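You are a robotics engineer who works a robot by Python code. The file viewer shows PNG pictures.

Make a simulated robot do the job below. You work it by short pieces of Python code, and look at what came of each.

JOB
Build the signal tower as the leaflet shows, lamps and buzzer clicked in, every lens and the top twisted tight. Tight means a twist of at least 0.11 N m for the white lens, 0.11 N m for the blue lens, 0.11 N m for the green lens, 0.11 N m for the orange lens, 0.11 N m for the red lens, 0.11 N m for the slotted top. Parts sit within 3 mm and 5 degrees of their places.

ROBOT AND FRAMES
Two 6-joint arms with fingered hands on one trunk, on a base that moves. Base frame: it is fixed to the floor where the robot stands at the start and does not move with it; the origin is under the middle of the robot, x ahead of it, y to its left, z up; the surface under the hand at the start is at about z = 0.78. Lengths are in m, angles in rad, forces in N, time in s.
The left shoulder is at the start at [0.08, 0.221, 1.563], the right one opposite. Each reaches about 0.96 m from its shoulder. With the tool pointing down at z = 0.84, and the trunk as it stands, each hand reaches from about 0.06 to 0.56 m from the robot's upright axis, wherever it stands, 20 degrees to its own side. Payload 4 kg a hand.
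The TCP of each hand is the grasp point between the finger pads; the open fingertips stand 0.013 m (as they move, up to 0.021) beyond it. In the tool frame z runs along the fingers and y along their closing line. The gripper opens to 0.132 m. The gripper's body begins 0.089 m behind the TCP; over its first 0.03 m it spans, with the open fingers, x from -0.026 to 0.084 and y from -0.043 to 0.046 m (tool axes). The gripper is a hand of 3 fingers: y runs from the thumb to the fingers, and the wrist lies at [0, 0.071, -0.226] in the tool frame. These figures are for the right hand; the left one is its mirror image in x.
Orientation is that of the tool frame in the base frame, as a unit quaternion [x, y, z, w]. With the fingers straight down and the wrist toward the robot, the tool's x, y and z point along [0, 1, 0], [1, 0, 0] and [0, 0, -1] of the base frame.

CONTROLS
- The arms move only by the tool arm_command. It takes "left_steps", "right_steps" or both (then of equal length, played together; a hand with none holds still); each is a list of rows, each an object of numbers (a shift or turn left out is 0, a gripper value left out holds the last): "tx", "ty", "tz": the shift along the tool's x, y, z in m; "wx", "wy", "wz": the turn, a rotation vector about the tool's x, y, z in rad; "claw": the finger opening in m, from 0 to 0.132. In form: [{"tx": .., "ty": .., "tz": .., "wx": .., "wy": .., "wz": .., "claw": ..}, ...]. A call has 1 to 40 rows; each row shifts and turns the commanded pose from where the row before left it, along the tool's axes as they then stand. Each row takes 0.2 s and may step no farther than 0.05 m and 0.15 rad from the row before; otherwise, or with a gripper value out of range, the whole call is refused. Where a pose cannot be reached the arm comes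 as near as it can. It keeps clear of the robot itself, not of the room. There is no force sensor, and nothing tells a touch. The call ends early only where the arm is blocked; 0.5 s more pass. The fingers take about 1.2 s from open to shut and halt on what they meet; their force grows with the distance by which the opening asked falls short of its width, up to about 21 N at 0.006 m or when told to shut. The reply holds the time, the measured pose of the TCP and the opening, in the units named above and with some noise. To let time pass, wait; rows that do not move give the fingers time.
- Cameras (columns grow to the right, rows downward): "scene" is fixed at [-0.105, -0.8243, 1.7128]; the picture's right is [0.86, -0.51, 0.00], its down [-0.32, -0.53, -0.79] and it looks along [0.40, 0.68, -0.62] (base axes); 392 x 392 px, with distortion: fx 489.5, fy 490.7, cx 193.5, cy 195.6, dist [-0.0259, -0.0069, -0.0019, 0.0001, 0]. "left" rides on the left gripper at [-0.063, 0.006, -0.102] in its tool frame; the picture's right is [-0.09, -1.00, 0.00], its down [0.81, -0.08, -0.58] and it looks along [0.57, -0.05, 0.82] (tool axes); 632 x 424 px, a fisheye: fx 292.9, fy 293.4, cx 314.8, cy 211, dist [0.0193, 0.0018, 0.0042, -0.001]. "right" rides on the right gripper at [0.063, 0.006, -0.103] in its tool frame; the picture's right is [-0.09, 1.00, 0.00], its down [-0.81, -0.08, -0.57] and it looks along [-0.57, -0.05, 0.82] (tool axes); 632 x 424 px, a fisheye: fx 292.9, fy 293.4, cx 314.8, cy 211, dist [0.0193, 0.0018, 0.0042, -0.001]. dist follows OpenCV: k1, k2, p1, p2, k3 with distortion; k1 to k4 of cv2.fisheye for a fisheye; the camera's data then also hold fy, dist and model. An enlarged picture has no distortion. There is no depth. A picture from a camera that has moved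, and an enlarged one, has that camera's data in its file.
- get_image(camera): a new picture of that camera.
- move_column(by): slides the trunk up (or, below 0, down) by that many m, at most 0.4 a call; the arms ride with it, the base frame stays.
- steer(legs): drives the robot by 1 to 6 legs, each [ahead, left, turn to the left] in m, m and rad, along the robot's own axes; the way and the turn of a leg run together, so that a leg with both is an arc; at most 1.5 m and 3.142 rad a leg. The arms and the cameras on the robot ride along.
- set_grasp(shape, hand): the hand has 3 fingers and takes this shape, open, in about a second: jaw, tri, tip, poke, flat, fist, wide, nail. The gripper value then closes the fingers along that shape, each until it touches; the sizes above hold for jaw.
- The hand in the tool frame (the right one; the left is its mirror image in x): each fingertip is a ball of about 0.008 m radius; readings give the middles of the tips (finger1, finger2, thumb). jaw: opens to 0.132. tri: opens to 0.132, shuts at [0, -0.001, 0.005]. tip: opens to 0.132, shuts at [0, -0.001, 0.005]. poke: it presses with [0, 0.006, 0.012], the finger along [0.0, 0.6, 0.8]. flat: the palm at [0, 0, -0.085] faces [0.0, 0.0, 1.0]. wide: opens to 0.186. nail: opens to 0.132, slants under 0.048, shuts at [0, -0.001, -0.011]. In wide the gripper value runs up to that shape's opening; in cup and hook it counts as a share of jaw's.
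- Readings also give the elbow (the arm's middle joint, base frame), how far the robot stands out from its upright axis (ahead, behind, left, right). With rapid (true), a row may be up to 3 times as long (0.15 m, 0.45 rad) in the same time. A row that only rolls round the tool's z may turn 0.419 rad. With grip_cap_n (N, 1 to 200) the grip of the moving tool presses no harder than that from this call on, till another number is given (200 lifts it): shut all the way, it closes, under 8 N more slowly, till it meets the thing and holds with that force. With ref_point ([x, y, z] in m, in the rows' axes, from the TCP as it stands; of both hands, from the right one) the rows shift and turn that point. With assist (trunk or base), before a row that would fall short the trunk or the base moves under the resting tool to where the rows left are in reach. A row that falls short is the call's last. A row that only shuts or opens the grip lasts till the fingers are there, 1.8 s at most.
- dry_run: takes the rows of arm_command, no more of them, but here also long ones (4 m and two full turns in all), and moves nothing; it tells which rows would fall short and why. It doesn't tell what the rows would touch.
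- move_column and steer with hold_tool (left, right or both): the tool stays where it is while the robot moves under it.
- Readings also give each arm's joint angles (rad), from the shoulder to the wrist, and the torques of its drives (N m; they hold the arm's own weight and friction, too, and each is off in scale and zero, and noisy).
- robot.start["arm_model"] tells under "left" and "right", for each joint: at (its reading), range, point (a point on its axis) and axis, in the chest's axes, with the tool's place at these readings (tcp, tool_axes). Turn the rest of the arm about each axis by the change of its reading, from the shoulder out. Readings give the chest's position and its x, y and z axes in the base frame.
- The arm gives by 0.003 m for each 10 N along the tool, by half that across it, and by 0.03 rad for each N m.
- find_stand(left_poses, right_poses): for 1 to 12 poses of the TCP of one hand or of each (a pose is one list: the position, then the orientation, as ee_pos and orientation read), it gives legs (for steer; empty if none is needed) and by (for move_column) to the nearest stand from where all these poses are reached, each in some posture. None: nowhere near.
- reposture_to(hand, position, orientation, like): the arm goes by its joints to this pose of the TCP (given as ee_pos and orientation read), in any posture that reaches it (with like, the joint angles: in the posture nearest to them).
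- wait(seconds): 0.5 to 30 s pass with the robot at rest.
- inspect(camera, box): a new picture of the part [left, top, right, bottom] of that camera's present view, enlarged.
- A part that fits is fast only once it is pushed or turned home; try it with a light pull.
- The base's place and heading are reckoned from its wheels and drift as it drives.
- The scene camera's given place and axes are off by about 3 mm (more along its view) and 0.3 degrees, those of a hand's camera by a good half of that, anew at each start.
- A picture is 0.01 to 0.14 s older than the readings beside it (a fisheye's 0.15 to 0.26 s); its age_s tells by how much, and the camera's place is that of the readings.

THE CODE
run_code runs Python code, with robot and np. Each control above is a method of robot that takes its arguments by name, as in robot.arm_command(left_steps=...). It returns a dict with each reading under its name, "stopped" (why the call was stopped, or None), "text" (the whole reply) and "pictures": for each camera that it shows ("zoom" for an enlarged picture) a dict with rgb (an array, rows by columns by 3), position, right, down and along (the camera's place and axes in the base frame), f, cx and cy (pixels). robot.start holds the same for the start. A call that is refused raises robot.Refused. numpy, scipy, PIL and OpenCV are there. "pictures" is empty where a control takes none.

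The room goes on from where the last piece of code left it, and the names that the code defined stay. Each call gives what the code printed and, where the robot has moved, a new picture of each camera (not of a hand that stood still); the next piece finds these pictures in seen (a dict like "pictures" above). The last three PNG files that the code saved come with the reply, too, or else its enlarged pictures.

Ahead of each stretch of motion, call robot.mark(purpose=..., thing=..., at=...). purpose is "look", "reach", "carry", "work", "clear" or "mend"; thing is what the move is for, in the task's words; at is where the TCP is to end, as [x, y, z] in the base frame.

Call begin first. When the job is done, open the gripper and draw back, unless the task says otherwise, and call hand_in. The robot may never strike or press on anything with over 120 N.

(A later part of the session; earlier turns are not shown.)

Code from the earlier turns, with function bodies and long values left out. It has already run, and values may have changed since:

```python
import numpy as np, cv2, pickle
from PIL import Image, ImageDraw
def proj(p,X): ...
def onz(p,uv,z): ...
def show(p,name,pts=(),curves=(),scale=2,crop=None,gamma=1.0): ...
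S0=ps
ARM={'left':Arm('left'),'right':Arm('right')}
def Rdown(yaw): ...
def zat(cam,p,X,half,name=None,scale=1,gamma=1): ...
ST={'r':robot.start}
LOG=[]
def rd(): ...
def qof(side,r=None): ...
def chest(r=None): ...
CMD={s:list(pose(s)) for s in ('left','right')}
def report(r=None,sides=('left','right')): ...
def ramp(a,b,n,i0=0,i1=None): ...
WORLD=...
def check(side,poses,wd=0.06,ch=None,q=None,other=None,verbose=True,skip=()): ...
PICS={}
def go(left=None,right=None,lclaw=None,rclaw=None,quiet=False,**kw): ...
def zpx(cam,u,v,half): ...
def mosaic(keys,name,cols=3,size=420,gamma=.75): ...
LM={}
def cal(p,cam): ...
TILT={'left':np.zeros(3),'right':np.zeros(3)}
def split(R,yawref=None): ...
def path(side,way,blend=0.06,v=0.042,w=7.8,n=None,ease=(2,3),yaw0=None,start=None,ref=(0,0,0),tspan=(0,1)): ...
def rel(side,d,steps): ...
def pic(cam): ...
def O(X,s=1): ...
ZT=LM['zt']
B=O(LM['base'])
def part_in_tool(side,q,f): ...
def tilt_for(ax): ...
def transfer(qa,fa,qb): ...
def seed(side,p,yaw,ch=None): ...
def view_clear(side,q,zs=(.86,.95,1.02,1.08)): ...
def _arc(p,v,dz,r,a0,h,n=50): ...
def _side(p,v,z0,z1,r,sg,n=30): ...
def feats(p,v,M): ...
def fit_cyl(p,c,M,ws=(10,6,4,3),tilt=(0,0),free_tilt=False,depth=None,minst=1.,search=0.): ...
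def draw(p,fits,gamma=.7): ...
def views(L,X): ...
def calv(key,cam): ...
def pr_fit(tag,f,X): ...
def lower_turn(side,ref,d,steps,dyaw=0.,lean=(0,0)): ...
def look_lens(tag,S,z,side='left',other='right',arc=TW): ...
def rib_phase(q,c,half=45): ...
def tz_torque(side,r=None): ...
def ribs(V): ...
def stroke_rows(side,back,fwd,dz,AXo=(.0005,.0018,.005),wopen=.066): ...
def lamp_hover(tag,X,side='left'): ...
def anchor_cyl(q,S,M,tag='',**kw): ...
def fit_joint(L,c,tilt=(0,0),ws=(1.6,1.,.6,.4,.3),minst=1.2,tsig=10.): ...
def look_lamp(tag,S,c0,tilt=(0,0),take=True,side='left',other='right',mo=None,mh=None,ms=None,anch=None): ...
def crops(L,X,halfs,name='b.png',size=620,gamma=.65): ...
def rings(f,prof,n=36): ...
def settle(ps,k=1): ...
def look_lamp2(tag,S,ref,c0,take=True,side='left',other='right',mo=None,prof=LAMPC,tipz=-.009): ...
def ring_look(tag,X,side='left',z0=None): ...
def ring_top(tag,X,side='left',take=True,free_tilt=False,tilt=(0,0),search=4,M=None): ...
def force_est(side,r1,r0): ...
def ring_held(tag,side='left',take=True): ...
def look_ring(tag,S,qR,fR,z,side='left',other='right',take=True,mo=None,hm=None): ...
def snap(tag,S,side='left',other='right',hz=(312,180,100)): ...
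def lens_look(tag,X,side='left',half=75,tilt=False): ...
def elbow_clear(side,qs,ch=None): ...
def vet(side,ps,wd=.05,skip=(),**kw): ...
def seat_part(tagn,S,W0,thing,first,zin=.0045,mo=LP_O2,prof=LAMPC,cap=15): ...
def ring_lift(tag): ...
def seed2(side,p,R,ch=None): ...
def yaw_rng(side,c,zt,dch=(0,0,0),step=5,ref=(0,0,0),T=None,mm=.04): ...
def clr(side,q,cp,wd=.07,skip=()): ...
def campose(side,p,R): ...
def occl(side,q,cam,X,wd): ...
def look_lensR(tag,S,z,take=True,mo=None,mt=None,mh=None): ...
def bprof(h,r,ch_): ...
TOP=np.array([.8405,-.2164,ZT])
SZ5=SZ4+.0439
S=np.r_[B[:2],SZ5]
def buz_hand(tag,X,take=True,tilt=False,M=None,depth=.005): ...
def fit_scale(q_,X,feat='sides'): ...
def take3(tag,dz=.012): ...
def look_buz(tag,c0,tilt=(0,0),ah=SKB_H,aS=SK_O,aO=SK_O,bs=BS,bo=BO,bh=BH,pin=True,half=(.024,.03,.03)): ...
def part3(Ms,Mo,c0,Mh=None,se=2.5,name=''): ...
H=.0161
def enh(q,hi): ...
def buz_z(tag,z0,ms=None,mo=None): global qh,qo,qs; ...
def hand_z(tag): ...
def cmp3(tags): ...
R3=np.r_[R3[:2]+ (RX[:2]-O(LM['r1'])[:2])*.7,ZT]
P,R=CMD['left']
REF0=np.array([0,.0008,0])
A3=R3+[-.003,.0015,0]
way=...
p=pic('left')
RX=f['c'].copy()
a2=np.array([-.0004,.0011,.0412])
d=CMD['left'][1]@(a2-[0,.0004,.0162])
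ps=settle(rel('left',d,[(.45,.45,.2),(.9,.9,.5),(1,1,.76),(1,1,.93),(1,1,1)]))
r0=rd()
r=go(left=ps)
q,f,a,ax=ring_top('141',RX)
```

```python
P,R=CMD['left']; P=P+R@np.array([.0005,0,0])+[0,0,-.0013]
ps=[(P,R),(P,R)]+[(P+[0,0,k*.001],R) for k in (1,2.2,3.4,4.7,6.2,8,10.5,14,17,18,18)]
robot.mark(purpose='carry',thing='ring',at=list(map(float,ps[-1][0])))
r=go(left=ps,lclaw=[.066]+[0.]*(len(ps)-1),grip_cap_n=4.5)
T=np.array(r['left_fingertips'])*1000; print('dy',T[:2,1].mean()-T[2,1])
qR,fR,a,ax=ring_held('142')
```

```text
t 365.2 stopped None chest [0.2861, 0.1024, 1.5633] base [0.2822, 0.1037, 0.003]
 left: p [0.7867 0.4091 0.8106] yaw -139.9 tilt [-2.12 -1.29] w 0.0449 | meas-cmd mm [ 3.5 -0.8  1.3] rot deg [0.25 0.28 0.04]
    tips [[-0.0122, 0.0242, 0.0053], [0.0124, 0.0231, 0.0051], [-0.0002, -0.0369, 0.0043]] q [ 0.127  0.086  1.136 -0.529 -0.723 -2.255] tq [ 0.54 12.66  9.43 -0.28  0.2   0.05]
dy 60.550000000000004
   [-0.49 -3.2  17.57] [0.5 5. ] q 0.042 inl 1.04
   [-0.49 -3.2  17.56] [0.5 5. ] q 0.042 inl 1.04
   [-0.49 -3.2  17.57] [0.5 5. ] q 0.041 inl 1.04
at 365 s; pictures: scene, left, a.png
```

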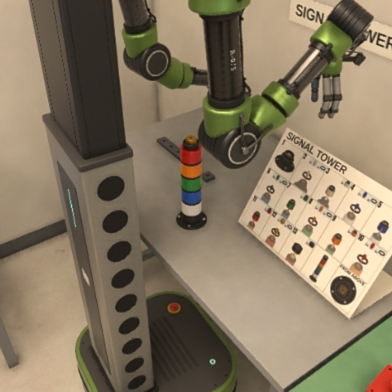

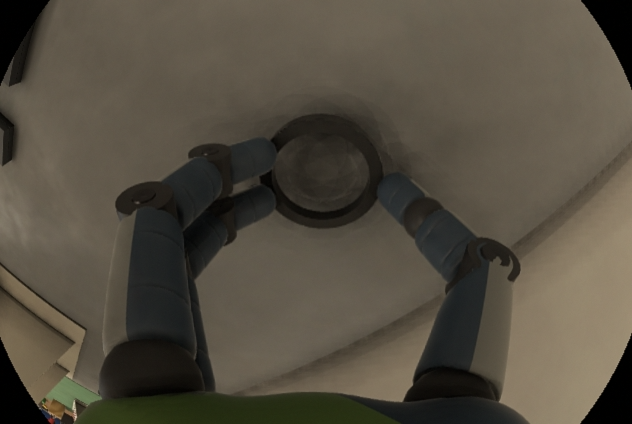

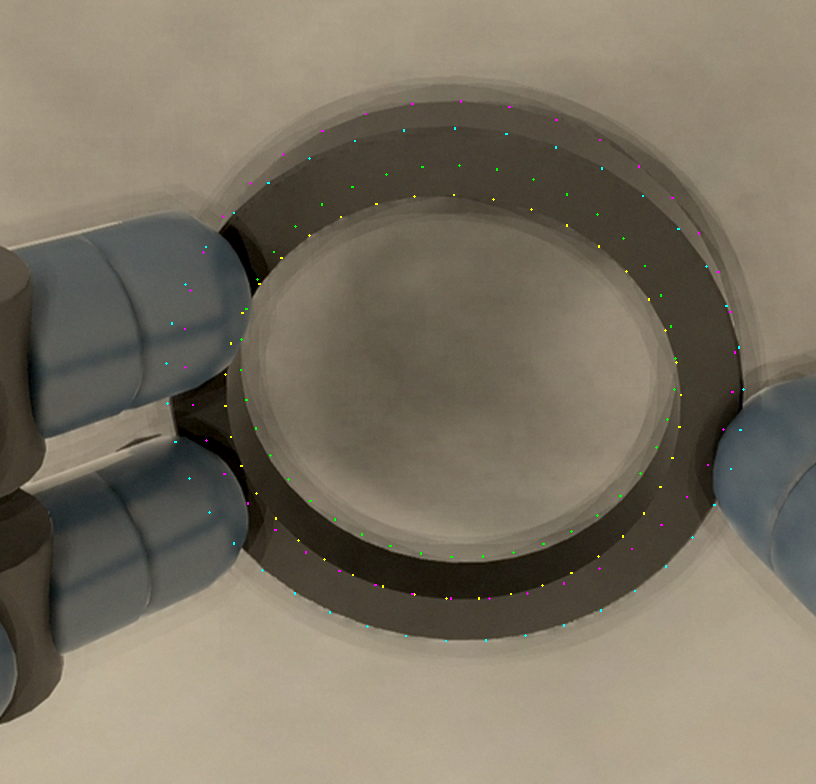

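```python
REFR=a.copy(); TILT['left']=tilt_for(ax)+np.radians([-.3,0,0]); print(np.degrees(TILT['left']))
A=S+np.array([-.003,.0018,-.002]); P,R=CMD['left']; c=P+R@REFR
for yw in (-174,-178,-182):
    way=[(c[0]-.012,c[1]-.012,c[2]+.05,-141),(.54,.175,S[2]+.034,yw+8),(A[0],A[1],A[2]+.034,yw),(A[0],A[1],A[2]+.0095,yw)]
    ps=settle(path('left',way,blend=[.04,.06,.012],v=.030,ease=(3,6),ref=REFR))
    print(vet('left',ps,wd=.045,skip=('tower',)))
for p_,R_ in ps: print(((p_+R_@REFR-S)*1000).round(0),end=' ')
```

```text
[-5.3101  0.4925  0.    ]
left: n=26 ikerr 0.0000 margin 0.084 (5, 21) maxdq 0.14 qend [-1.47 -0.42  2.37 -0.64 -1.87 -1.78] {}
   elbow (0.068, 9) dry True 
True
left: n=26 ikerr 0.0000 margin 0.099 (3, 18) maxdq 0.14 qend [-1.47 -0.44  2.38 -0.63 -1.83 -1.83] {}
   elbow (0.067, 9) dry True 
True
left: n=26 ikerr 0.0000 margin 0.093 (3, 18) maxdq 0.14 qend [-1.47 -0.45  2.38 -0.61 -1.79 -1.88] {}
   elbow (0.066, 9) dry True 
True
[ 346.  300. -243.] [ 342.  297. -229.] [ 335.  289. -208.] [ 322.  277. -186.] [ 306.  261. -169.] [ 289.  245. -152.] [ 272.  229. -135.] [ 256.  213. -119.] [ 239.  196. -102.] [222. 180. -85.] [205. 164. -69.] [189. 148. -52.] [172. 132. -35.] [155. 116. -19.] [138.  99.  -2.] [121.  83.  13.] [100.  67.  25.] [78. 51. 31.] [53. 35. 33.] [31. 22. 33.] [12. 11. 32.] [-1.  3. 28.] [-3.  2. 17.] [-3.  2. 10.] [-3.  2.  8.] [-3.  2.  8.]
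at 365 s; pictures: scene
```

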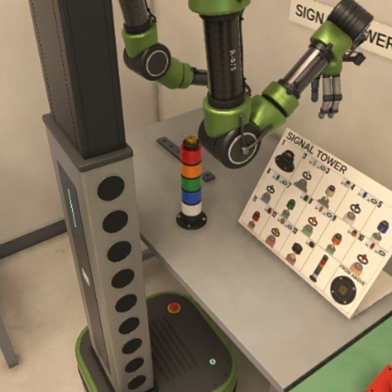

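```python
yw=-178
way=[(c[0]-.012,c[1]-.012,c[2]+.05,-141),(.54,.175,S[2]+.034,yw+8),(A[0],A[1],A[2]+.034,yw),(A[0],A[1],A[2]+.0095,yw)]
ps=settle(path('left',way,blend=[.04,.06,.012],v=.030,ease=(3,6),ref=REFR)); assert vet('left',ps,wd=.045,skip=('tower',))
robot.mark(purpose='carry',thing='ring',at=list(map(float,ps[-1][0])))
r=go(left=ps,grip_cap_n=4.5); T=np.array(r['left_fingertips'])*1000; print('dy',T[:2,1].mean()-T[2,1])
V=look_ring('143',S,qR,fR,.0095,hm=[('a',H+.0001,.003,0,180),('a',H,.0128,0,70),('a',H-.001,.0139,180,60)])
```

```text
left: n=26 ikerr 0.0000 margin 0.099 (3, 18) maxdq 0.14 qend [-1.47 -0.44  2.38 -0.63 -1.83 -1.83] {}
   elbow (0.067, 9) dry True 
t 370.7 stopped None chest [0.2835, 0.1017, 1.5634] base [0.2822, 0.1037, 0.003]
 left: p [0.4382 0.1103 1.0677] yaw -177.7 tilt [-5.16 -0.75] w 0.0446 | meas-cmd mm [ 4.8 -1.8  3.3] rot deg [-0.04 -0.11  0.35]
    tips [[-0.0122, 0.0242, 0.0053], [0.0124, 0.0231, 0.0051], [-0.0002, -0.0369, 0.0043]] q [-1.457 -0.421  2.375 -0.632 -1.836 -1.845] tq [ 0.47  1.33  8.85 -0.5   0.17  0.17]
dy 60.550000000000004
  anchor hand [ 2.54 -0.82  0.35] lean [0. 0.] q 0.070 n 124 inl 0.75
  anchor scene [ 0.97 -0.54  0.05] lean [0. 0.] q 0.080 n 130 inl 0.66
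  anchor other [ 0.48  0.15 -0.6 ] lean [0. 0.] q 0.056 n 135 inl 0.83
  carried over [ 0.42  0.79 11.57] lean [ 0.1 -0. ] q 0.000 n 0 inl 0.00
  other [-0.14  0.92 10.62] lean [ 0.1 -0. ] q 0.052 n 135 inl 0.59
  scene [0.3  0.13 9.94] lean [ 0.1 -0. ] q 0.116 n 143 inl 0.53
views mm [ 0.36  0.45 10.74] miss [0.26, 0.1, 0.85]
crop (102, 48, 586, 532) 1.281
crop (107, 75, 319, 287) 2.925
crop (99, 93, 525, 519) 1.455
at 371 s; pictures: scene, left, b.png
```

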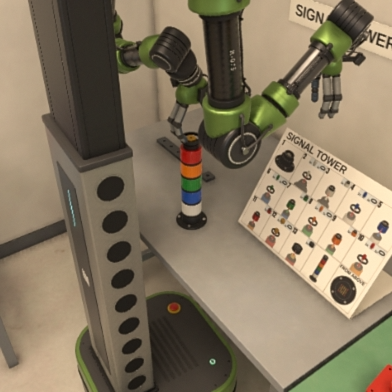

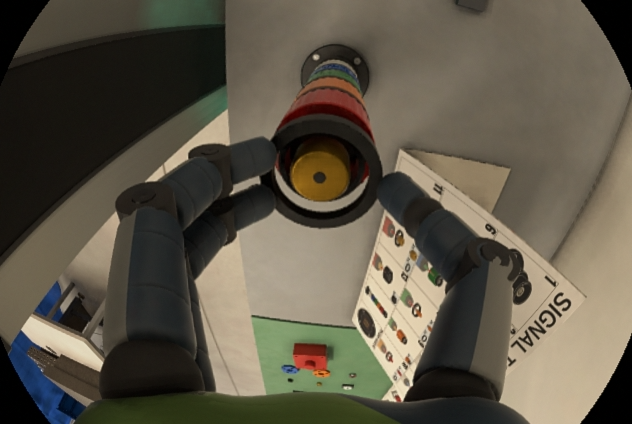

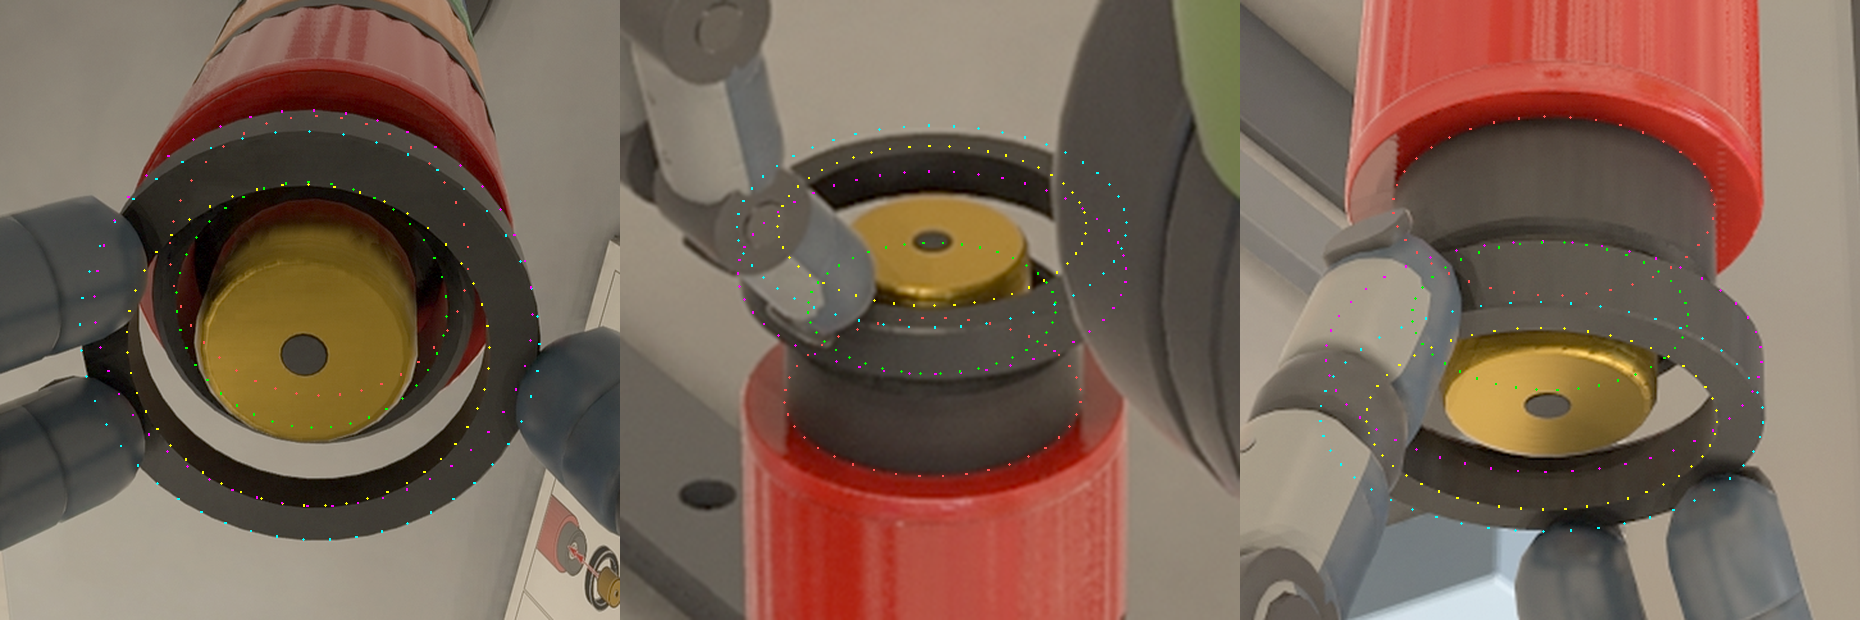

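```python
ps=settle(rel('left',[-.00035,-.0003,-.0174],[(.6,.6,.04),(1,1,.14),(1,1,.28),(1,1,.45),(1,1,.65),(1,1,.86),(1,1,1)]))
robot.mark(purpose='carry',thing='ring',at=list(map(float,ps[-1][0])))
r=go(left=ps,grip_cap_n=4.5); T=np.array(r['left_fingertips'])*1000; print('dy',T[:2,1].mean()-T[2,1])
snap('144',S)
```

```text
t 372.4 stopped None chest [0.2835, 0.1018, 1.5634] base [0.2822, 0.1037, 0.003]
 left: p [0.436  0.1096 1.0502] yaw -177.7 tilt [-5.16 -0.75] w 0.0447 | meas-cmd mm [ 3.  -2.2  3.2] rot deg [-0.04 -0.11  0.35]
    tips [[-0.0122, 0.0242, 0.0053], [0.0124, 0.0231, 0.0051], [-0.0002, -0.0369, 0.0043]] q [-1.463 -0.433  2.332 -0.625 -1.796 -1.806] tq [ 0.11 -0.14  8.76 -0.47  0.11  0.17]
dy 60.550000000000004
at 372 s; pictures: scene, left, a.png
```

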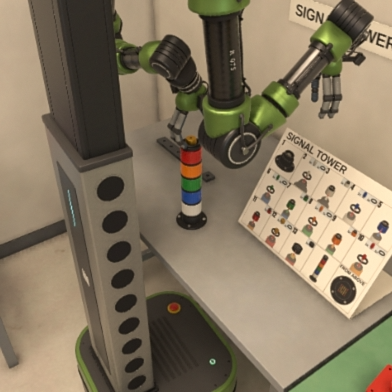

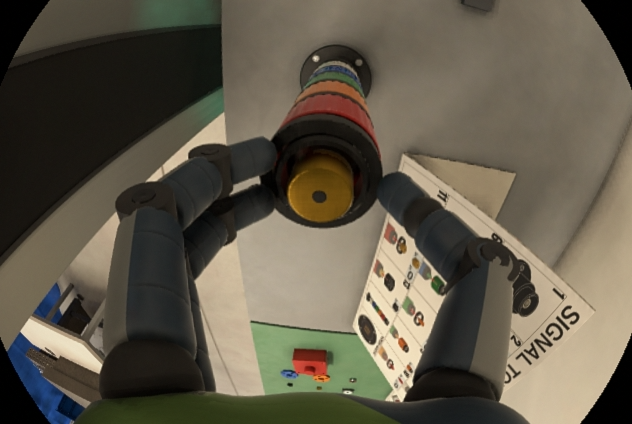

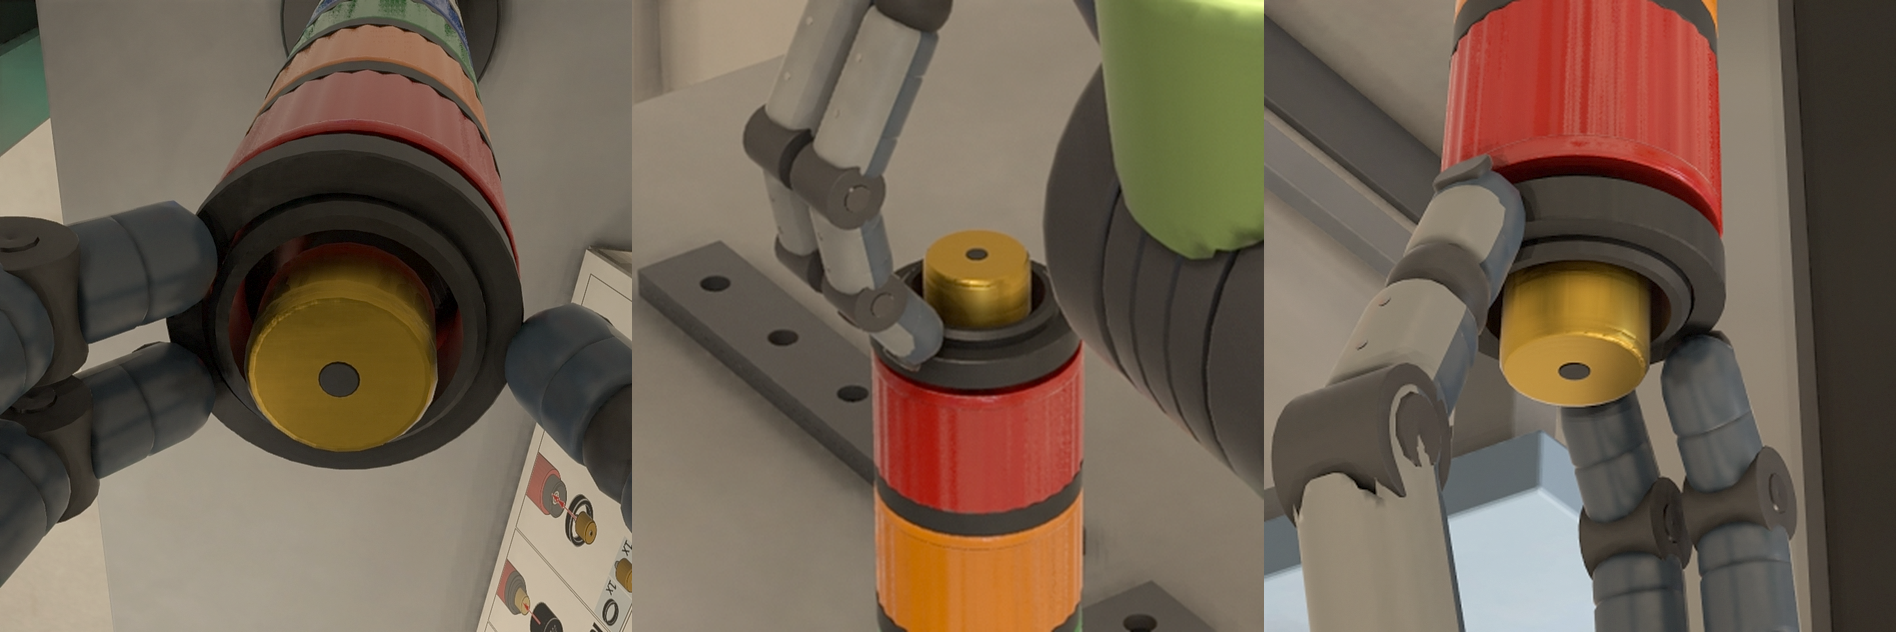

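```python
ch=chest(); EDGE=np.linspace((.699,.038,1.043),(.720,-.384,1.043),200)
def fore_clear(side,q,cp):
    t,R,Ps,As=ARM[side].fk(q,True); Ps=Ps+cp; a_,b_=Ps[3],Ps[4]; L=np.linalg.norm(b_-a_); u=(b_-a_)/L
    s=np.clip((EDGE-a_)@u,0,L); D=np.linalg.norm(EDGE-a_-s[:,None]*u,axis=1); i=D.argmin()
    return round(float(D[i]),3),round(float(L-s[i]),3),Ps[4].round(3)
print('at red pick',fore_clear('right',np.array([0.098,0.511,0.468,0.843,-0.942,1.367]),ch[0]))
for dz in (0,-.02,-.04,-.06):
    cp=ch[0]+[0,0,dz]; print('trunk',round(cp[2],3))
    for yaw in range(-140,-40,5):
        q,rl=seed('right',[TOP[0],TOP[1],.88],yaw,(cp,np.eye(3))); best=9; ok=True
        for z in (.86,.84,.82,.8005):
            q,e=ARM['right'].ik(np.array([TOP[0],TOP[1],z])-cp,Rdown(yaw),q,clip=False); ok&=e<1e-3; fc=fore_clear('right',q,cp); best=min(best,fc[0])
        if ok and q[2]>.2 and best>.045: print('  ',yaw,q.round(2),'axis to edge',best,fc,clr('right',q,cp,skip=('top',))['wall'])
```

```text
at red pick (0.064, 0.112, array([ 0.838, -0.168,  1.034]))
trunk 1.563
trunk 1.543
   -100 [ 0.34  0.56  0.43  0.74 -1.23  1.06] axis to edge 0.052 (0.052, 0.107, array([ 0.828, -0.286,  1.026])) (0.049, 'cam')
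   -95 [ 0.34  0.67  0.21  0.73 -1.2   0.93] axis to edge 0.059 (0.066, 0.104, array([ 0.834, -0.287,  1.026])) (0.047, 'cam')
trunk 1.523
   -90 [ 0.33  0.54  0.54  0.66 -1.39  1.01] axis to edge 0.048 (0.048, 0.124, array([ 0.841, -0.287,  1.026])) (0.046, 'cam')
   -85 [ 0.33  0.58  0.47  0.64 -1.41  0.93] axis to edge 0.055 (0.055, 0.127, array([ 0.847, -0.287,  1.026])) (0.045, 'cam')
   -80 [ 0.32  0.64  0.35  0.61 -1.41  0.84] axis to edge 0.061 (0.065, 0.128, array([ 0.853, -0.286,  1.026])) (0.045, 'cam')
trunk 1.503
   -75 [ 0.32  0.56  0.57  0.57 -1.56  0.86] axis to edge 0.049 (0.049, 0.143, array([ 0.859, -0.285,  1.026])) (0.046, 'cam')
   -70 [ 0.31  0.59  0.51  0.53 -1.58  0.78] axis to edge 0.056 (0.056, 0.147, array([ 0.865, -0.283,  1.026])) (0.047, 'cam')
   -65 [ 0.3   0.63  0.43  0.49 -1.58  0.71] axis to edge 0.061 (0.064, 0.149, array([ 0.87 , -0.28 ,  1.026])) (0.048, 'wrist')
   -60 [ 0.29  0.69  0.32  0.45 -1.56  0.62] axis to edge 0.066 (0.075, 0.149, array([ 0.876, -0.278,  1.026])) (0.042, 'wrist')
at 372 s; pictures: none, as the robot has not moved
```

```python
for dz in (-.07,-.08,-.09):
    cp=ch[0]+[0,0,dz]; print('trunk',round(cp[2],3))
    for yaw in range(-70,-19,5):
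        q,rl=seed('right',[TOP[0],TOP[1],.88],yaw,(cp,np.eye(3))); best=9; ok=True; mm=9
        for z in (.86,.84,.82,.8005):
            q,e=ARM['right'].ik(np.array([TOP[0],TOP[1],z])-cp,Rdown(yaw),q,clip=False); ok&=e<1e-3; fc=fore_clear('right',q,cp); best=min(best,fc[0]); mm=min(mm,ARM['right'].margin(q).min())
        if ok and q[2]>.2 and best>.055: print('  ',yaw,q.round(2),'axis to edge',best,fc[:2],clr('right',q,cp,skip=('top',)),round(mm,2))
```

```text
trunk 1.493
   -60 [ 0.29  0.61  0.5   0.45 -1.66  0.67] axis to edge 0.058 (0.059, 0.158) {'leaf': (0.011, 'fore'), 'wall': (0.042, 'wrist')} 0.09
   -55 [ 0.29  0.65  0.44  0.41 -1.66  0.59] axis to edge 0.062 (0.066, 0.161) {'leaf': (0.018, 'fore'), 'wall': (0.037, 'wrist')} 0.07
   -50 [ 0.28  0.69  0.35  0.37 -1.65  0.51] axis to edge 0.067 (0.075, 0.162) {'leaf': (0.027, 'fore'), 'wall': (0.032, 'wrist')} 0.04
   -45 [ 0.27  0.76  0.21  0.32 -1.6   0.42] axis to edge 0.071 (0.088, 0.158) {'leaf': (0.04, 'fore'), 'wall': (0.028, 'wrist')} 0.02
trunk 1.483
   -50 [ 0.28  0.63  0.51  0.37 -1.74  0.55] axis to edge 0.058 (0.059, 0.169) {'leaf': (0.013, 'fore'), 'wall': (0.032, 'wrist')} 0.01
   -45 [ 0.27  0.65  0.46  0.33 -1.74  0.47] axis to edge 0.062 (0.065, 0.172) {'leaf': (0.018, 'fore'), 'wall': (0.027, 'wrist')} -0.01
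   -40 [ 0.26  0.68  0.41  0.28 -1.74  0.4 ] axis to edge 0.065 (0.071, 0.173) {'leaf': (0.024, 'fore'), 'wall': (0.023, 'wrist')} -0.03
   -35 [ 0.25  0.71  0.35  0.23 -1.72  0.32] axis to edge 0.068 (0.078, 0.174) {'leaf': (0.03, 'fore'), 'wall': (0.018, 'wrist')} -0.04
   -30 [ 0.24  0.76  0.25  0.18 -1.69  0.25] axis to edge 0.071 (0.088, 0.172) {'leaf': (0.04, 'fore'), 'wall': (0.015, 'wrist')} -0.06
   -25 [ 0.23  0.78  0.21  0.13 -1.68  0.18] axis to edge 0.073 (0.093, 0.172) {'leaf': (0.043, 'finger'), 'wall': (0.012, 'wrist')} -0.07
trunk 1.473
   -40 [ 0.26  0.63  0.54  0.28 -1.81  0.42] axis to edge 0.056 (0.057, 0.179) {'leaf': (0.01, 'fore'), 'wall': (0.023, 'wrist')} -0.07
   -35 [ 0.25  0.65  0.51  0.24 -1.82  0.34] axis to edge 0.059 (0.061, 0.181) {'leaf': (0.014, 'fore'), 'wall': (0.018, 'wrist')} -0.08
   -30 [ 0.24  0.66  0.48  0.19 -1.82  0.27] axis to edge 0.061 (0.065, 0.183) {'leaf': (0.018, 'fore'), 'wall': (0.015, 'wrist')} -0.09
   -25 [ 0.23  0.68  0.45  0.14 -1.82  0.2 ] axis to edge 0.063 (0.068, 0.185) {'leaf': (0.021, 'fore'), 'wall': (0.012, 'wrist')} -0.1
   -20 [ 0.21  0.69  0.43  0.09 -1.82  0.13] axis to edge 0.065 (0.071, 0.186) {'leaf': (0.024, 'fore'), 'wall': (0.009, 'wrist')} -0.11
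at 372 s; pictures: none, as the robot has not moved
```

```python
P,R=CMD['left']; y0,E=split(R,-178)
TILT['left']=np.radians([-20,0,0])
pl=[(P,R)]*2+path('left',[(P[0],P[1],P[2]+.043,y0),(.535,.19,1.092,-170),(.625,.295,1.11,-146)],blend=[.016,.06],v=.036,ease=(2,4),tspan=(.35,1))
TILT['right']=np.radians([-.7,0,0]); REFL0=np.array([0,.0018,0]); AT=TOP+[-.0005,.001,0]
pr_=path('right',[(.815,-.175,1.11,-112),(AT[0],AT[1],1.01,-92),(AT[0],AT[1],.912,-64)],blend=[.05,.04],v=.032,ease=(3,4),ref=REFL0,n=len(pl))
print(len(pl),len(pr_)); print(vet('left',pl,wd=.07,skip=('tower',))); print(vet('right',pr_,wd=.07))
qs_=check('right',pr_,verbose=False); print([fore_clear('right',q_,ch[0])[0] for q_ in qs_],fore_clear('right',qs_[-1],ch[0]-[0,0,.06]))
print([ (p*1000).round().tolist() for p,_ in pl])
cam=campose('left',pl[-1][0]+[0,0,.02],pl[-1][1]); print(proj(cam,[S+[0,0,z] for z in (-.04,0,.02,.04)]).round())
```

```text
14 16
left: n=14 ikerr 0.0000 margin 0.078 (3, 6) maxdq 0.22 qend [-0.06 -0.19  2.34 -0.22 -1.87 -2.58] {}
   elbow (0.079, 10) dry True 
True
right: n=16 ikerr 0.0000 margin 0.122 (5, 3) maxdq 0.17 qend [ 0.29  0.48  0.88  0.5  -1.83  0.84] {'wall': (0.046, 'cam', 10)}
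   elbow (0.15, 0) dry True 
True
[0.269, 0.263, 0.254, 0.243, 0.233, 0.223, 0.213, 0.202, 0.189, 0.175, 0.161, 0.149, 0.139, 0.132, 0.129, 0.128] (0.07, 0.152, array([ 0.871, -0.273,  1.079]))
[[433.0, 112.0, 1047.0], [433.0, 112.0, 1047.0], [433.0, 112.0, 1055.0], [434.0, 112.0, 1081.0], [457.0, 130.0, 1090.0], [484.0, 151.0, 1091.0], [511.0, 172.0, 1092.0], [536.0, 194.0, 1094.0], [559.0, 219.0, 1097.0], [581.0, 244.0, 1101.0], [600.0, 266.0, 1105.0], [614.0, 282.0, 1108.0], [622.0, 292.0, 1109.0], [625.0, 295.0, 1110.0]]
[[149. 125.]
 [124. 136.]
 [111. 143.]
 [ 96. 150.]]
at 372 s; pictures: scene
```

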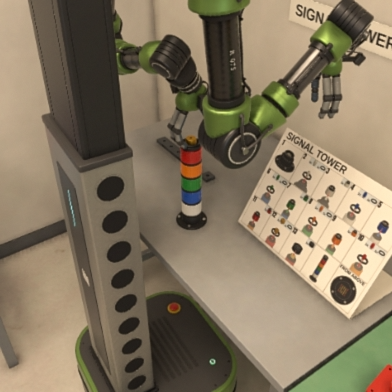

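```python
robot.mark(purpose='reach',thing='slotted top',at=[float(AT[0]),float(AT[1]),.852])
r=go(left=pl,right=pr_,lclaw=[.07]*6+[.05]*(len(pl)-6),rclaw=[.07]*len(pr_))
assert not r['short']
c0=np.array(r['chest position']); r=robot.move_column(by=-.06); ST['r']=r; LOG.append(r); print(r['text'][:200])
for s_ in ('left','right'): CMD[s_][0]=CMD[s_][0]+[0,0,-.06]
report(r)
HT=.026; TM=[('a',HT,.0277,0,180),('a',.0003,.0277,0,50)]
def top_look(tag,X,box=None,tilt=False,M=None,search=6):
    if box is None: PICS['h'+tag]=zat('right',pic('right'),X+[0,0,.018],72)
    else: PICS['h'+tag]=zpx('right',*box)
    q=cal(PICS['h'+tag],'right'); f=fit_cyl(q,X,M or TM,search=search,depth=.004,free_tilt=tilt,minst=.5); pr_fit('top',f,X); a,ax=part_in_tool('right',q,f); print('  bottom in tool',(a*1000).round(1),np.degrees(ax[:2]).round(1)); return q,f,a,ax
q,f,a,ax=top_look('145',TOP)
PICS['s145']=zat('scene',S0,S,32); PICS['o145']=zat('left',pic('left'),S,36)
mosaic([draw(q,[f]),'s145','o145'],'a.png',cols=3,size=632)
```

```text
t 376.1 stopped None chest [0.2862, 0.1017, 1.5626] base [0.2822, 0.1037, 0.003]
 left: p [0.6285 0.2918 1.1118] yaw -146.1 tilt [-16.34 -10.99] w 0.0504 | meas-cmd mm [ 3.5 -3.2  1.8] rot deg [-0.06  0.08 -0.1 ]
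    tips [[-0.0118, 0.0338, 0.0051], [0.0122, 0.0337, 0.005], [-0.0002, -0.0341, 0.0041]] q [-0.082 -0.187  2.353 -0.225 -1.881 -2.564] tq [ 0.97  5.69  8.67 -0.23  0.13  0.07]
 right: p [ 0.8398 -0.2159  0.9102] yaw -64.2 tilt [ 0.51 -0.71] w 0.0689 | meas-cmd mm [ 0.6 -2.1 -1.8] rot deg [-0.07 -0.21 -0.23]
    tips [[0.0124, 0.0433, 0.0044], [-0.0113, 0.0431, 0.0057], [0.0004, -0.0439, 0.0038]] q [ 0.298  0.464  0.904  0.499 -1.838  0.833] tq [ 0.31 15.31  7.02  0.46 -0.3  -0.06]
clock: 377.5
left_ee_pos: [0.6284, 0.2929, 1.0526]
left_orientation: [0.869, -0.462, -0.081, 0.155]
left_width: 0.0504
left_shape: jaw
left_fingertips: [[-0.0118, 0.0338, 0.0051], [0.0122, 0.0337, 0.0
t 377.5 stopped None chest [0.2851, 0.1005, 1.5035] base [0.2822, 0.1037, 0.003]
 left: p [0.6284 0.2929 1.0526] yaw -146.0 tilt [-16.29 -11.16] w 0.0504 | meas-cmd mm [ 3.4 -2.1  2.6] rot deg [-0.2   0.05  0.03]
    tips [[-0.0118, 0.0338, 0.0051], [0.0122, 0.0337, 0.005], [-0.0002, -0.0341, 0.0041]] q [-0.08  -0.185  2.353 -0.225 -1.883 -2.566] tq [ 1.22  5.54  8.66 -0.05  0.22  0.07]
 right: p [ 0.8393 -0.2161  0.8512] yaw -64.2 tilt [ 0.51 -0.71] w 0.0689 | meas-cmd mm [ 0.1 -2.3 -0.8] rot deg [-0.07 -0.21 -0.23]
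    tips [[0.0124, 0.0433, 0.0044], [-0.0113, 0.0431, 0.0057], [0.0004, -0.0439, 0.0038]] q [ 0.298  0.464  0.908  0.499 -1.84   0.834] tq [ 0.08 14.    7.25  0.54 -0.26 -0.08]
  top [-0.1   0.7   0.29] lean [0. 0.] q 0.078 n 96 inl 1.10
  bottom in tool [ 1.6 -1.2 72.3] [0.2 0.9]
at 378 s; pictures: scene, right, left, a.png
```

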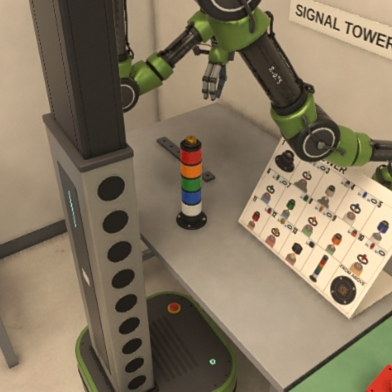

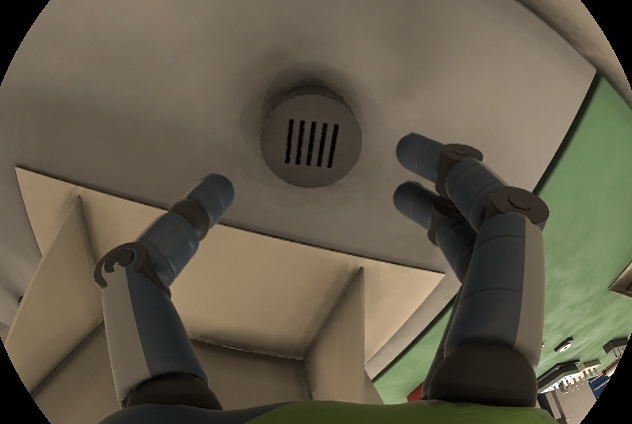

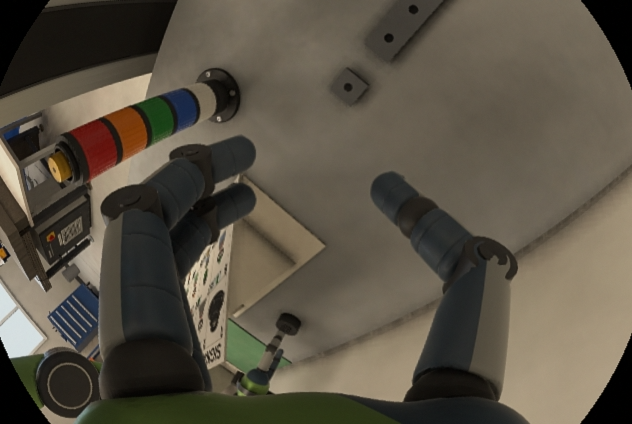

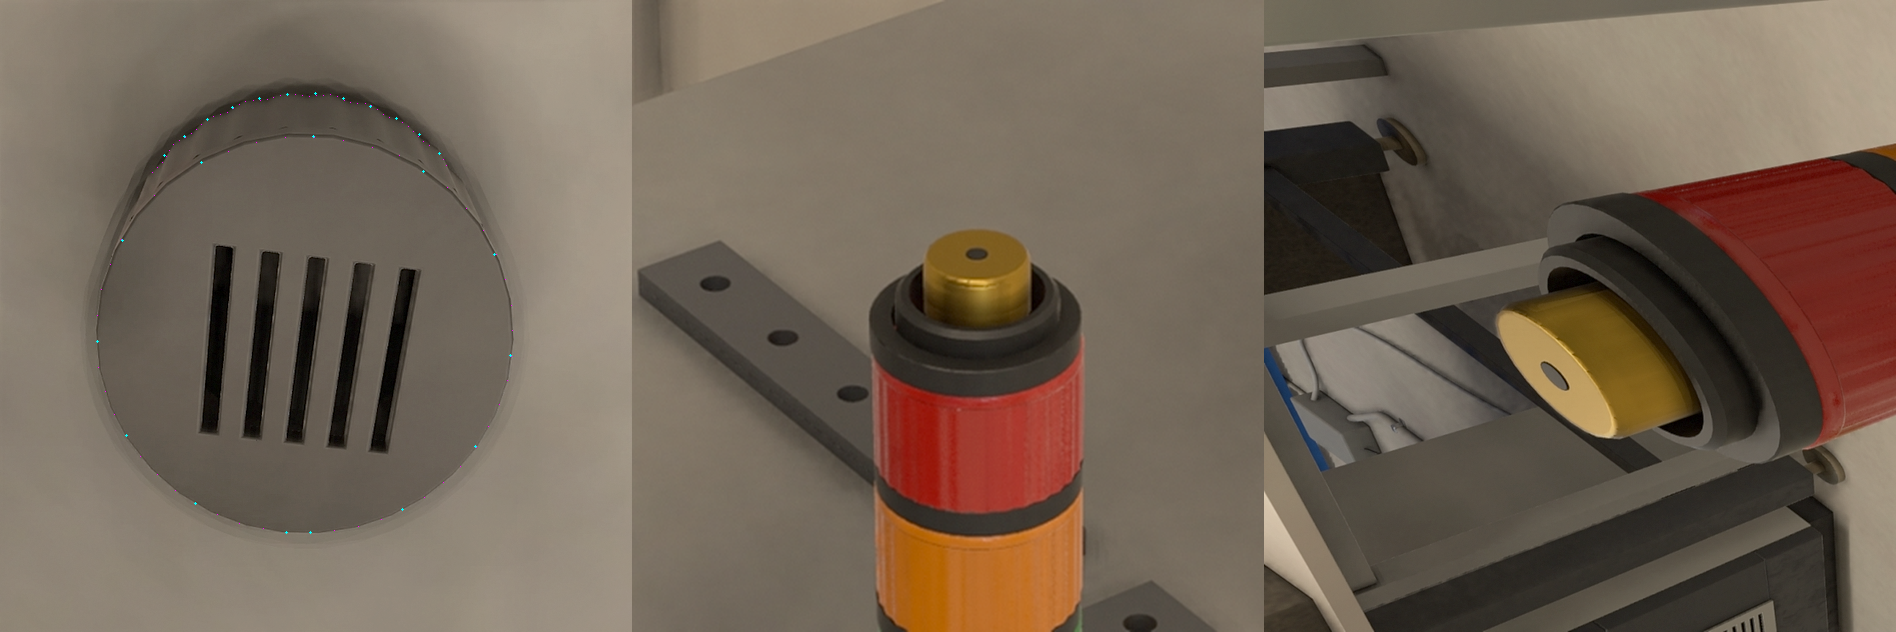

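```python
z1=zpx('scene',338,283,33); z2=zpx('scene',312,262,33)
mosaic([z1,z2],'a.png',cols=2,size=900,gamma=.7)
# slot direction of the top as it lies
qq=q; P1=onz(qq,[318,257],ZT+HT); P2=onz(qq,[294,443],ZT+HT); print('slot dir',np.degrees(np.arctan2(*(P1-P2)[[1,0]])))
ql=cal(pic('left'),'left'); zb=zat('left',pic('left'),np.r_[B[:2],ZT+.006],40); qb_=cal(zb,'left'); show(qb_,'b.png',scale=1.2,gamma=.55)
```

```text
slot dir 13.069786419837074
at 378 s; pictures: a.png, b.png
```

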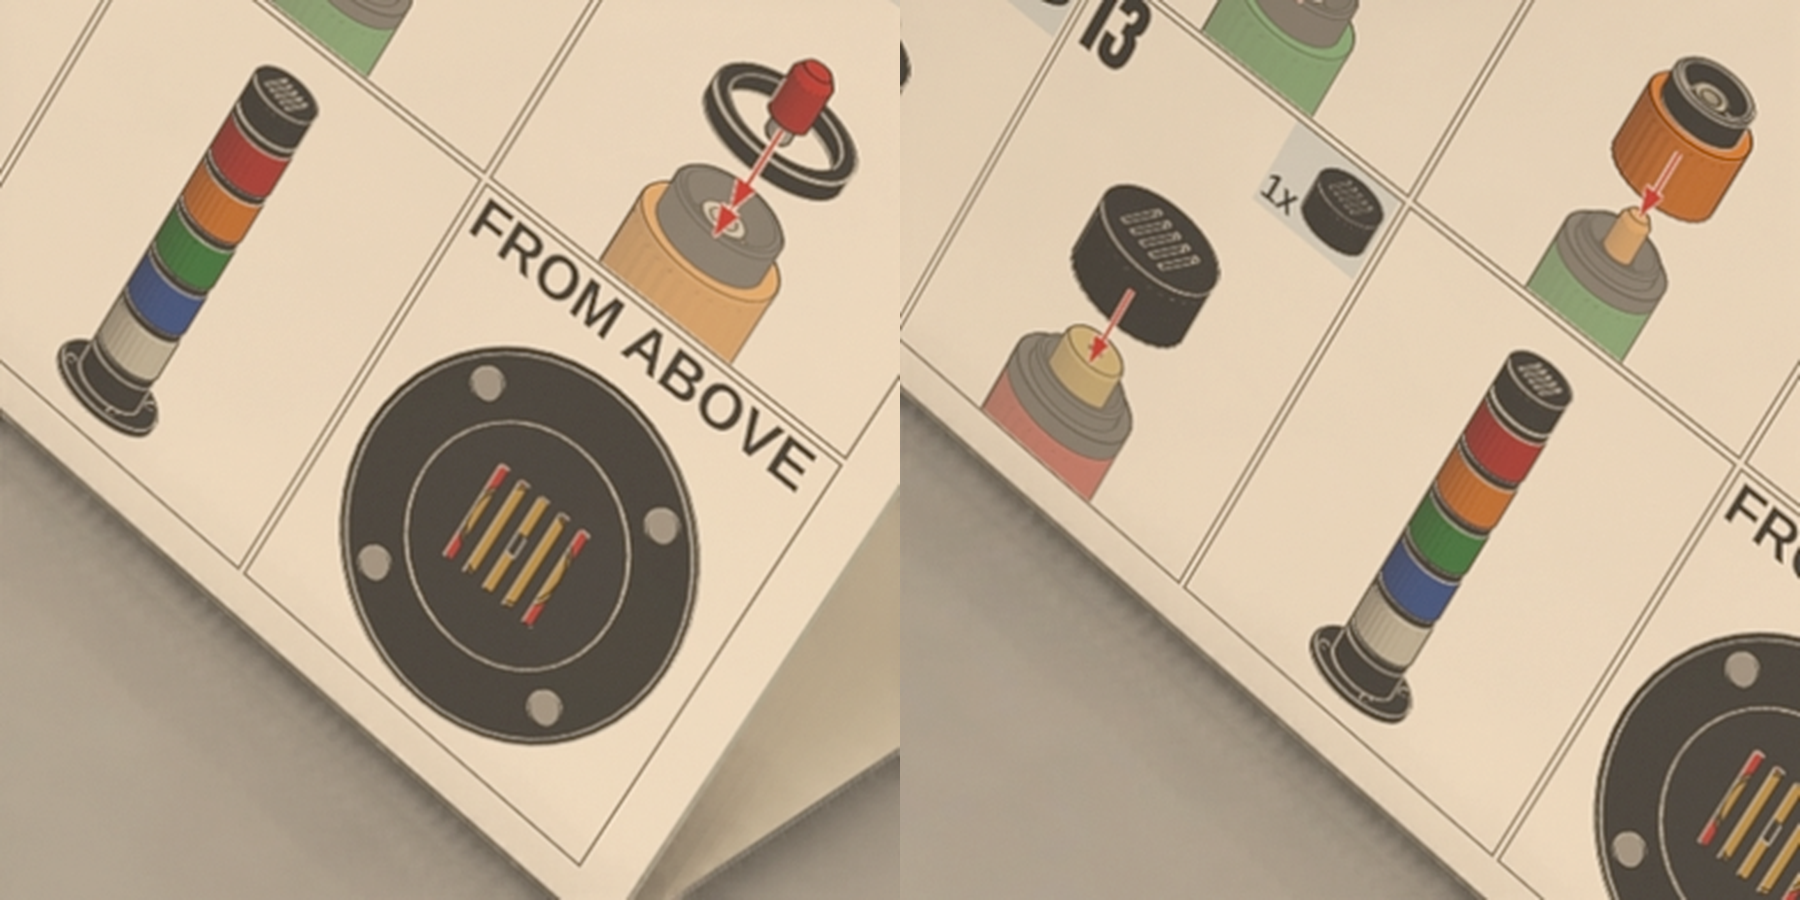

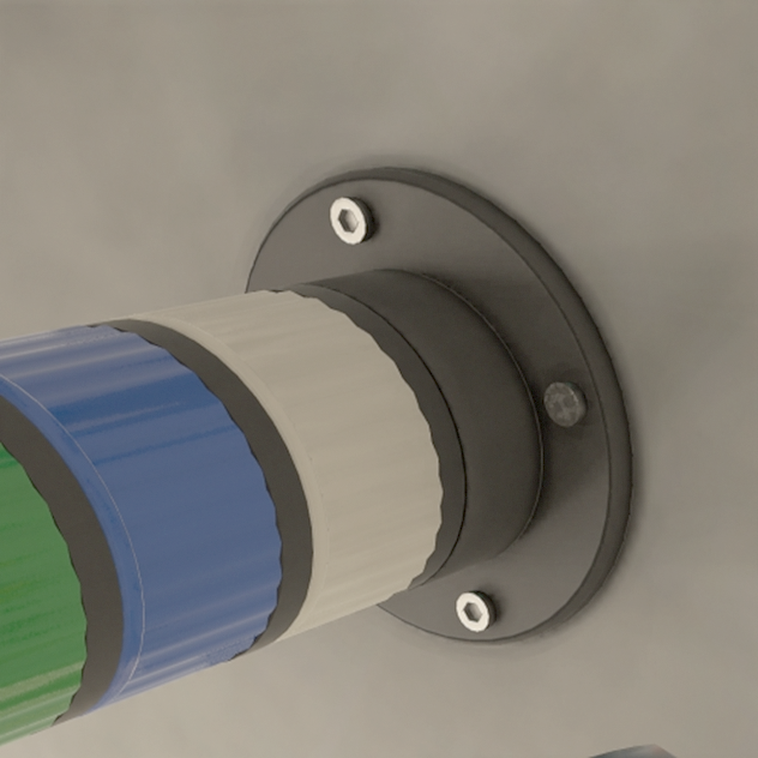

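```python
ch=chest(); GT=f['c'].copy()
d=CMD['right'][1]@(a-[.0002,.0016,.0215]); print(d)
ps=settle(lower_turn('right',np.array([0,.0016,0]),d,[(.4,.4,.12),(.9,.9,.38),(1,1,.68),(1,1,.9),(1,1,1)],dyaw=0.))
print(vet('right',ps,wd=.07,skip=('top',))); qs_=check('right',ps,verbose=False); print([fore_clear('right',q_,ch[0])[0] for q_ in qs_])
```

```text
[ 0.0003  0.0026 -0.0508]
right: n=6 ikerr 0.0000 margin 0.195 (5, 0) maxdq 0.11 qend [ 0.28  0.59  0.53  0.49 -1.61  0.73] {'leaf': (0.01, 'fore', 5), 'wall': (0.049, 'wrist', 5)}
   elbow (0.317, 0) dry True 
True
[0.067, 0.063, 0.06, 0.059, 0.06, 0.06]
at 378 s; pictures: scene
```

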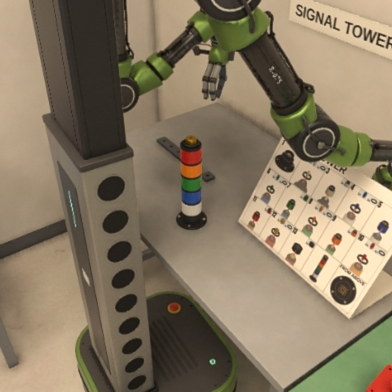

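```python
ps=settle(lower_turn('right',np.array([0,.0016,0]),d,[(.4,.4,.12),(.8,.8,.38),(1,1,.68),(1,1,.9),(1,1,1)],dyaw=5.))
assert vet('right',ps,wd=.07,skip=('top',)); qs_=check('right',ps,verbose=False); print([fore_clear('right',q_,ch[0])[0] for q_ in qs_])
robot.mark(purpose='reach',thing='slotted top',at=list(map(float,ps[-1][0])))
r=go(right=ps); print(fore_clear('right',qof('right'),chest()[0]))
q,f,a,ax=top_look('146',GT,box=(316,195,112),search=4); mosaic([draw(q,[f])],'a.png',cols=1,size=632)
```

```text
right: n=6 ikerr 0.0000 margin 0.184 (5, 0) maxdq 0.12 qend [ 0.27  0.62  0.47  0.45 -1.62  0.65] {'leaf': (0.015, 'fore', 3), 'wall': (0.043, 'wrist', 2)}
   elbow (0.32, 0) dry True 
[0.068, 0.066, 0.064, 0.065, 0.066, 0.066]
t 379.6 stopped None chest [0.2854, 0.1005, 1.5035] base [0.2822, 0.1037, 0.003]
 right: p [ 0.8401 -0.2134  0.8005] yaw -59.3 tilt [ 0.51 -0.57] w 0.0689 | meas-cmd mm [ 0.7 -2.1 -0.7] rot deg [ 0.03 -0.16 -0.26]
    tips [[0.0124, 0.0433, 0.0044], [-0.0113, 0.0431, 0.0057], [0.0004, -0.0439, 0.0038]] q [ 0.286  0.606  0.497  0.445 -1.634  0.649] tq [ 0.13 16.38  6.1   0.49 -0.62  0.01]
(0.063, 0.154, array([ 0.874, -0.273,  1.03 ]))
  top [-0.44  0.79  0.74] lean [0. 0.] q 0.078 n 83 inl 0.93
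  bottom in tool [ 0.5  2.1 20.8] [-0.   0.8]
at 380 s; pictures: scene, right, a.png
```

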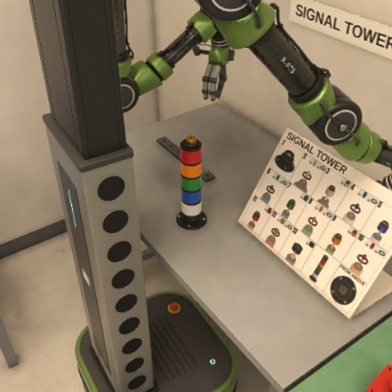

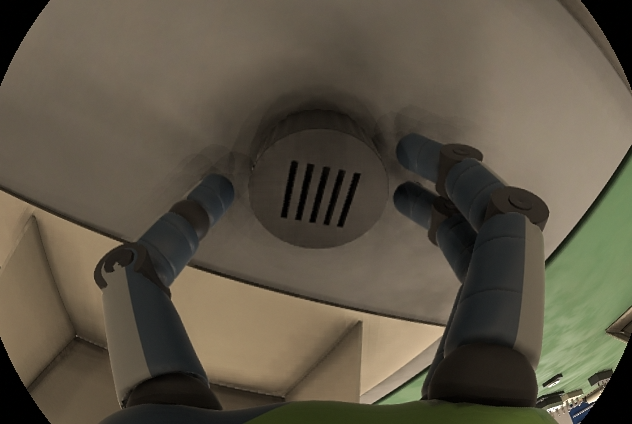

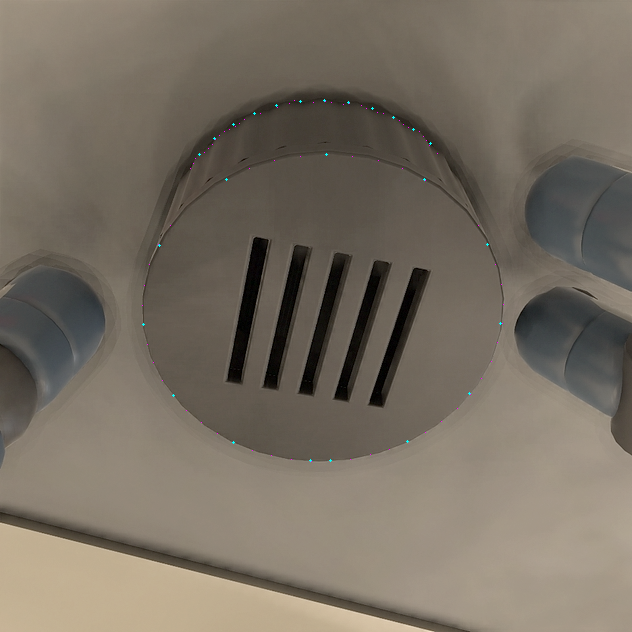

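```python
q0,f0,a0_,ax0=top_look('146b',GT,box=(316,195,112),search=3,tilt=True)
P,R=CMD['right']
r=go(right=[(P,R)]*2,rclaw=[0.,0.],grip_cap_n=8)
q,f,a,ax=top_look('147',GT,box=(316,195,112),search=3,tilt=True); mosaic([draw(q,[f])],'a.png',cols=1,size=632)
```

```text
top [-0.5  0.7  0.7] lean [0.1 0.4] q 0.071 n 93 inl 1.03
  bottom in tool [ 0.4  2.2 20.8] [0.3 0.5]
t 381.2 stopped None chest [0.2854, 0.1005, 1.5035] base [0.2822, 0.1037, 0.003]
 right: p [ 0.8399 -0.2132  0.8003] yaw -59.3 tilt [ 0.51 -0.57] w 0.0498 | meas-cmd mm [ 0.5 -1.9 -0.9] rot deg [ 0.03 -0.16 -0.26]
    tips [[0.0115, 0.0327, 0.0052], [-0.0118, 0.0338, 0.0044], [0.0007, -0.0322, 0.0044]] q [ 0.286  0.606  0.497  0.445 -1.634  0.649] tq [ 0.69 16.28  7.08  0.38 -0.49 -0.1 ]
  top [-0.67  1.3   0.08] lean [0.2 0.4] q 0.077 n 95 inl 1.05
  bottom in tool [ 0.7  1.8 21.3] [0.4 0.5]
at 381 s; pictures: scene, right, a.png
```

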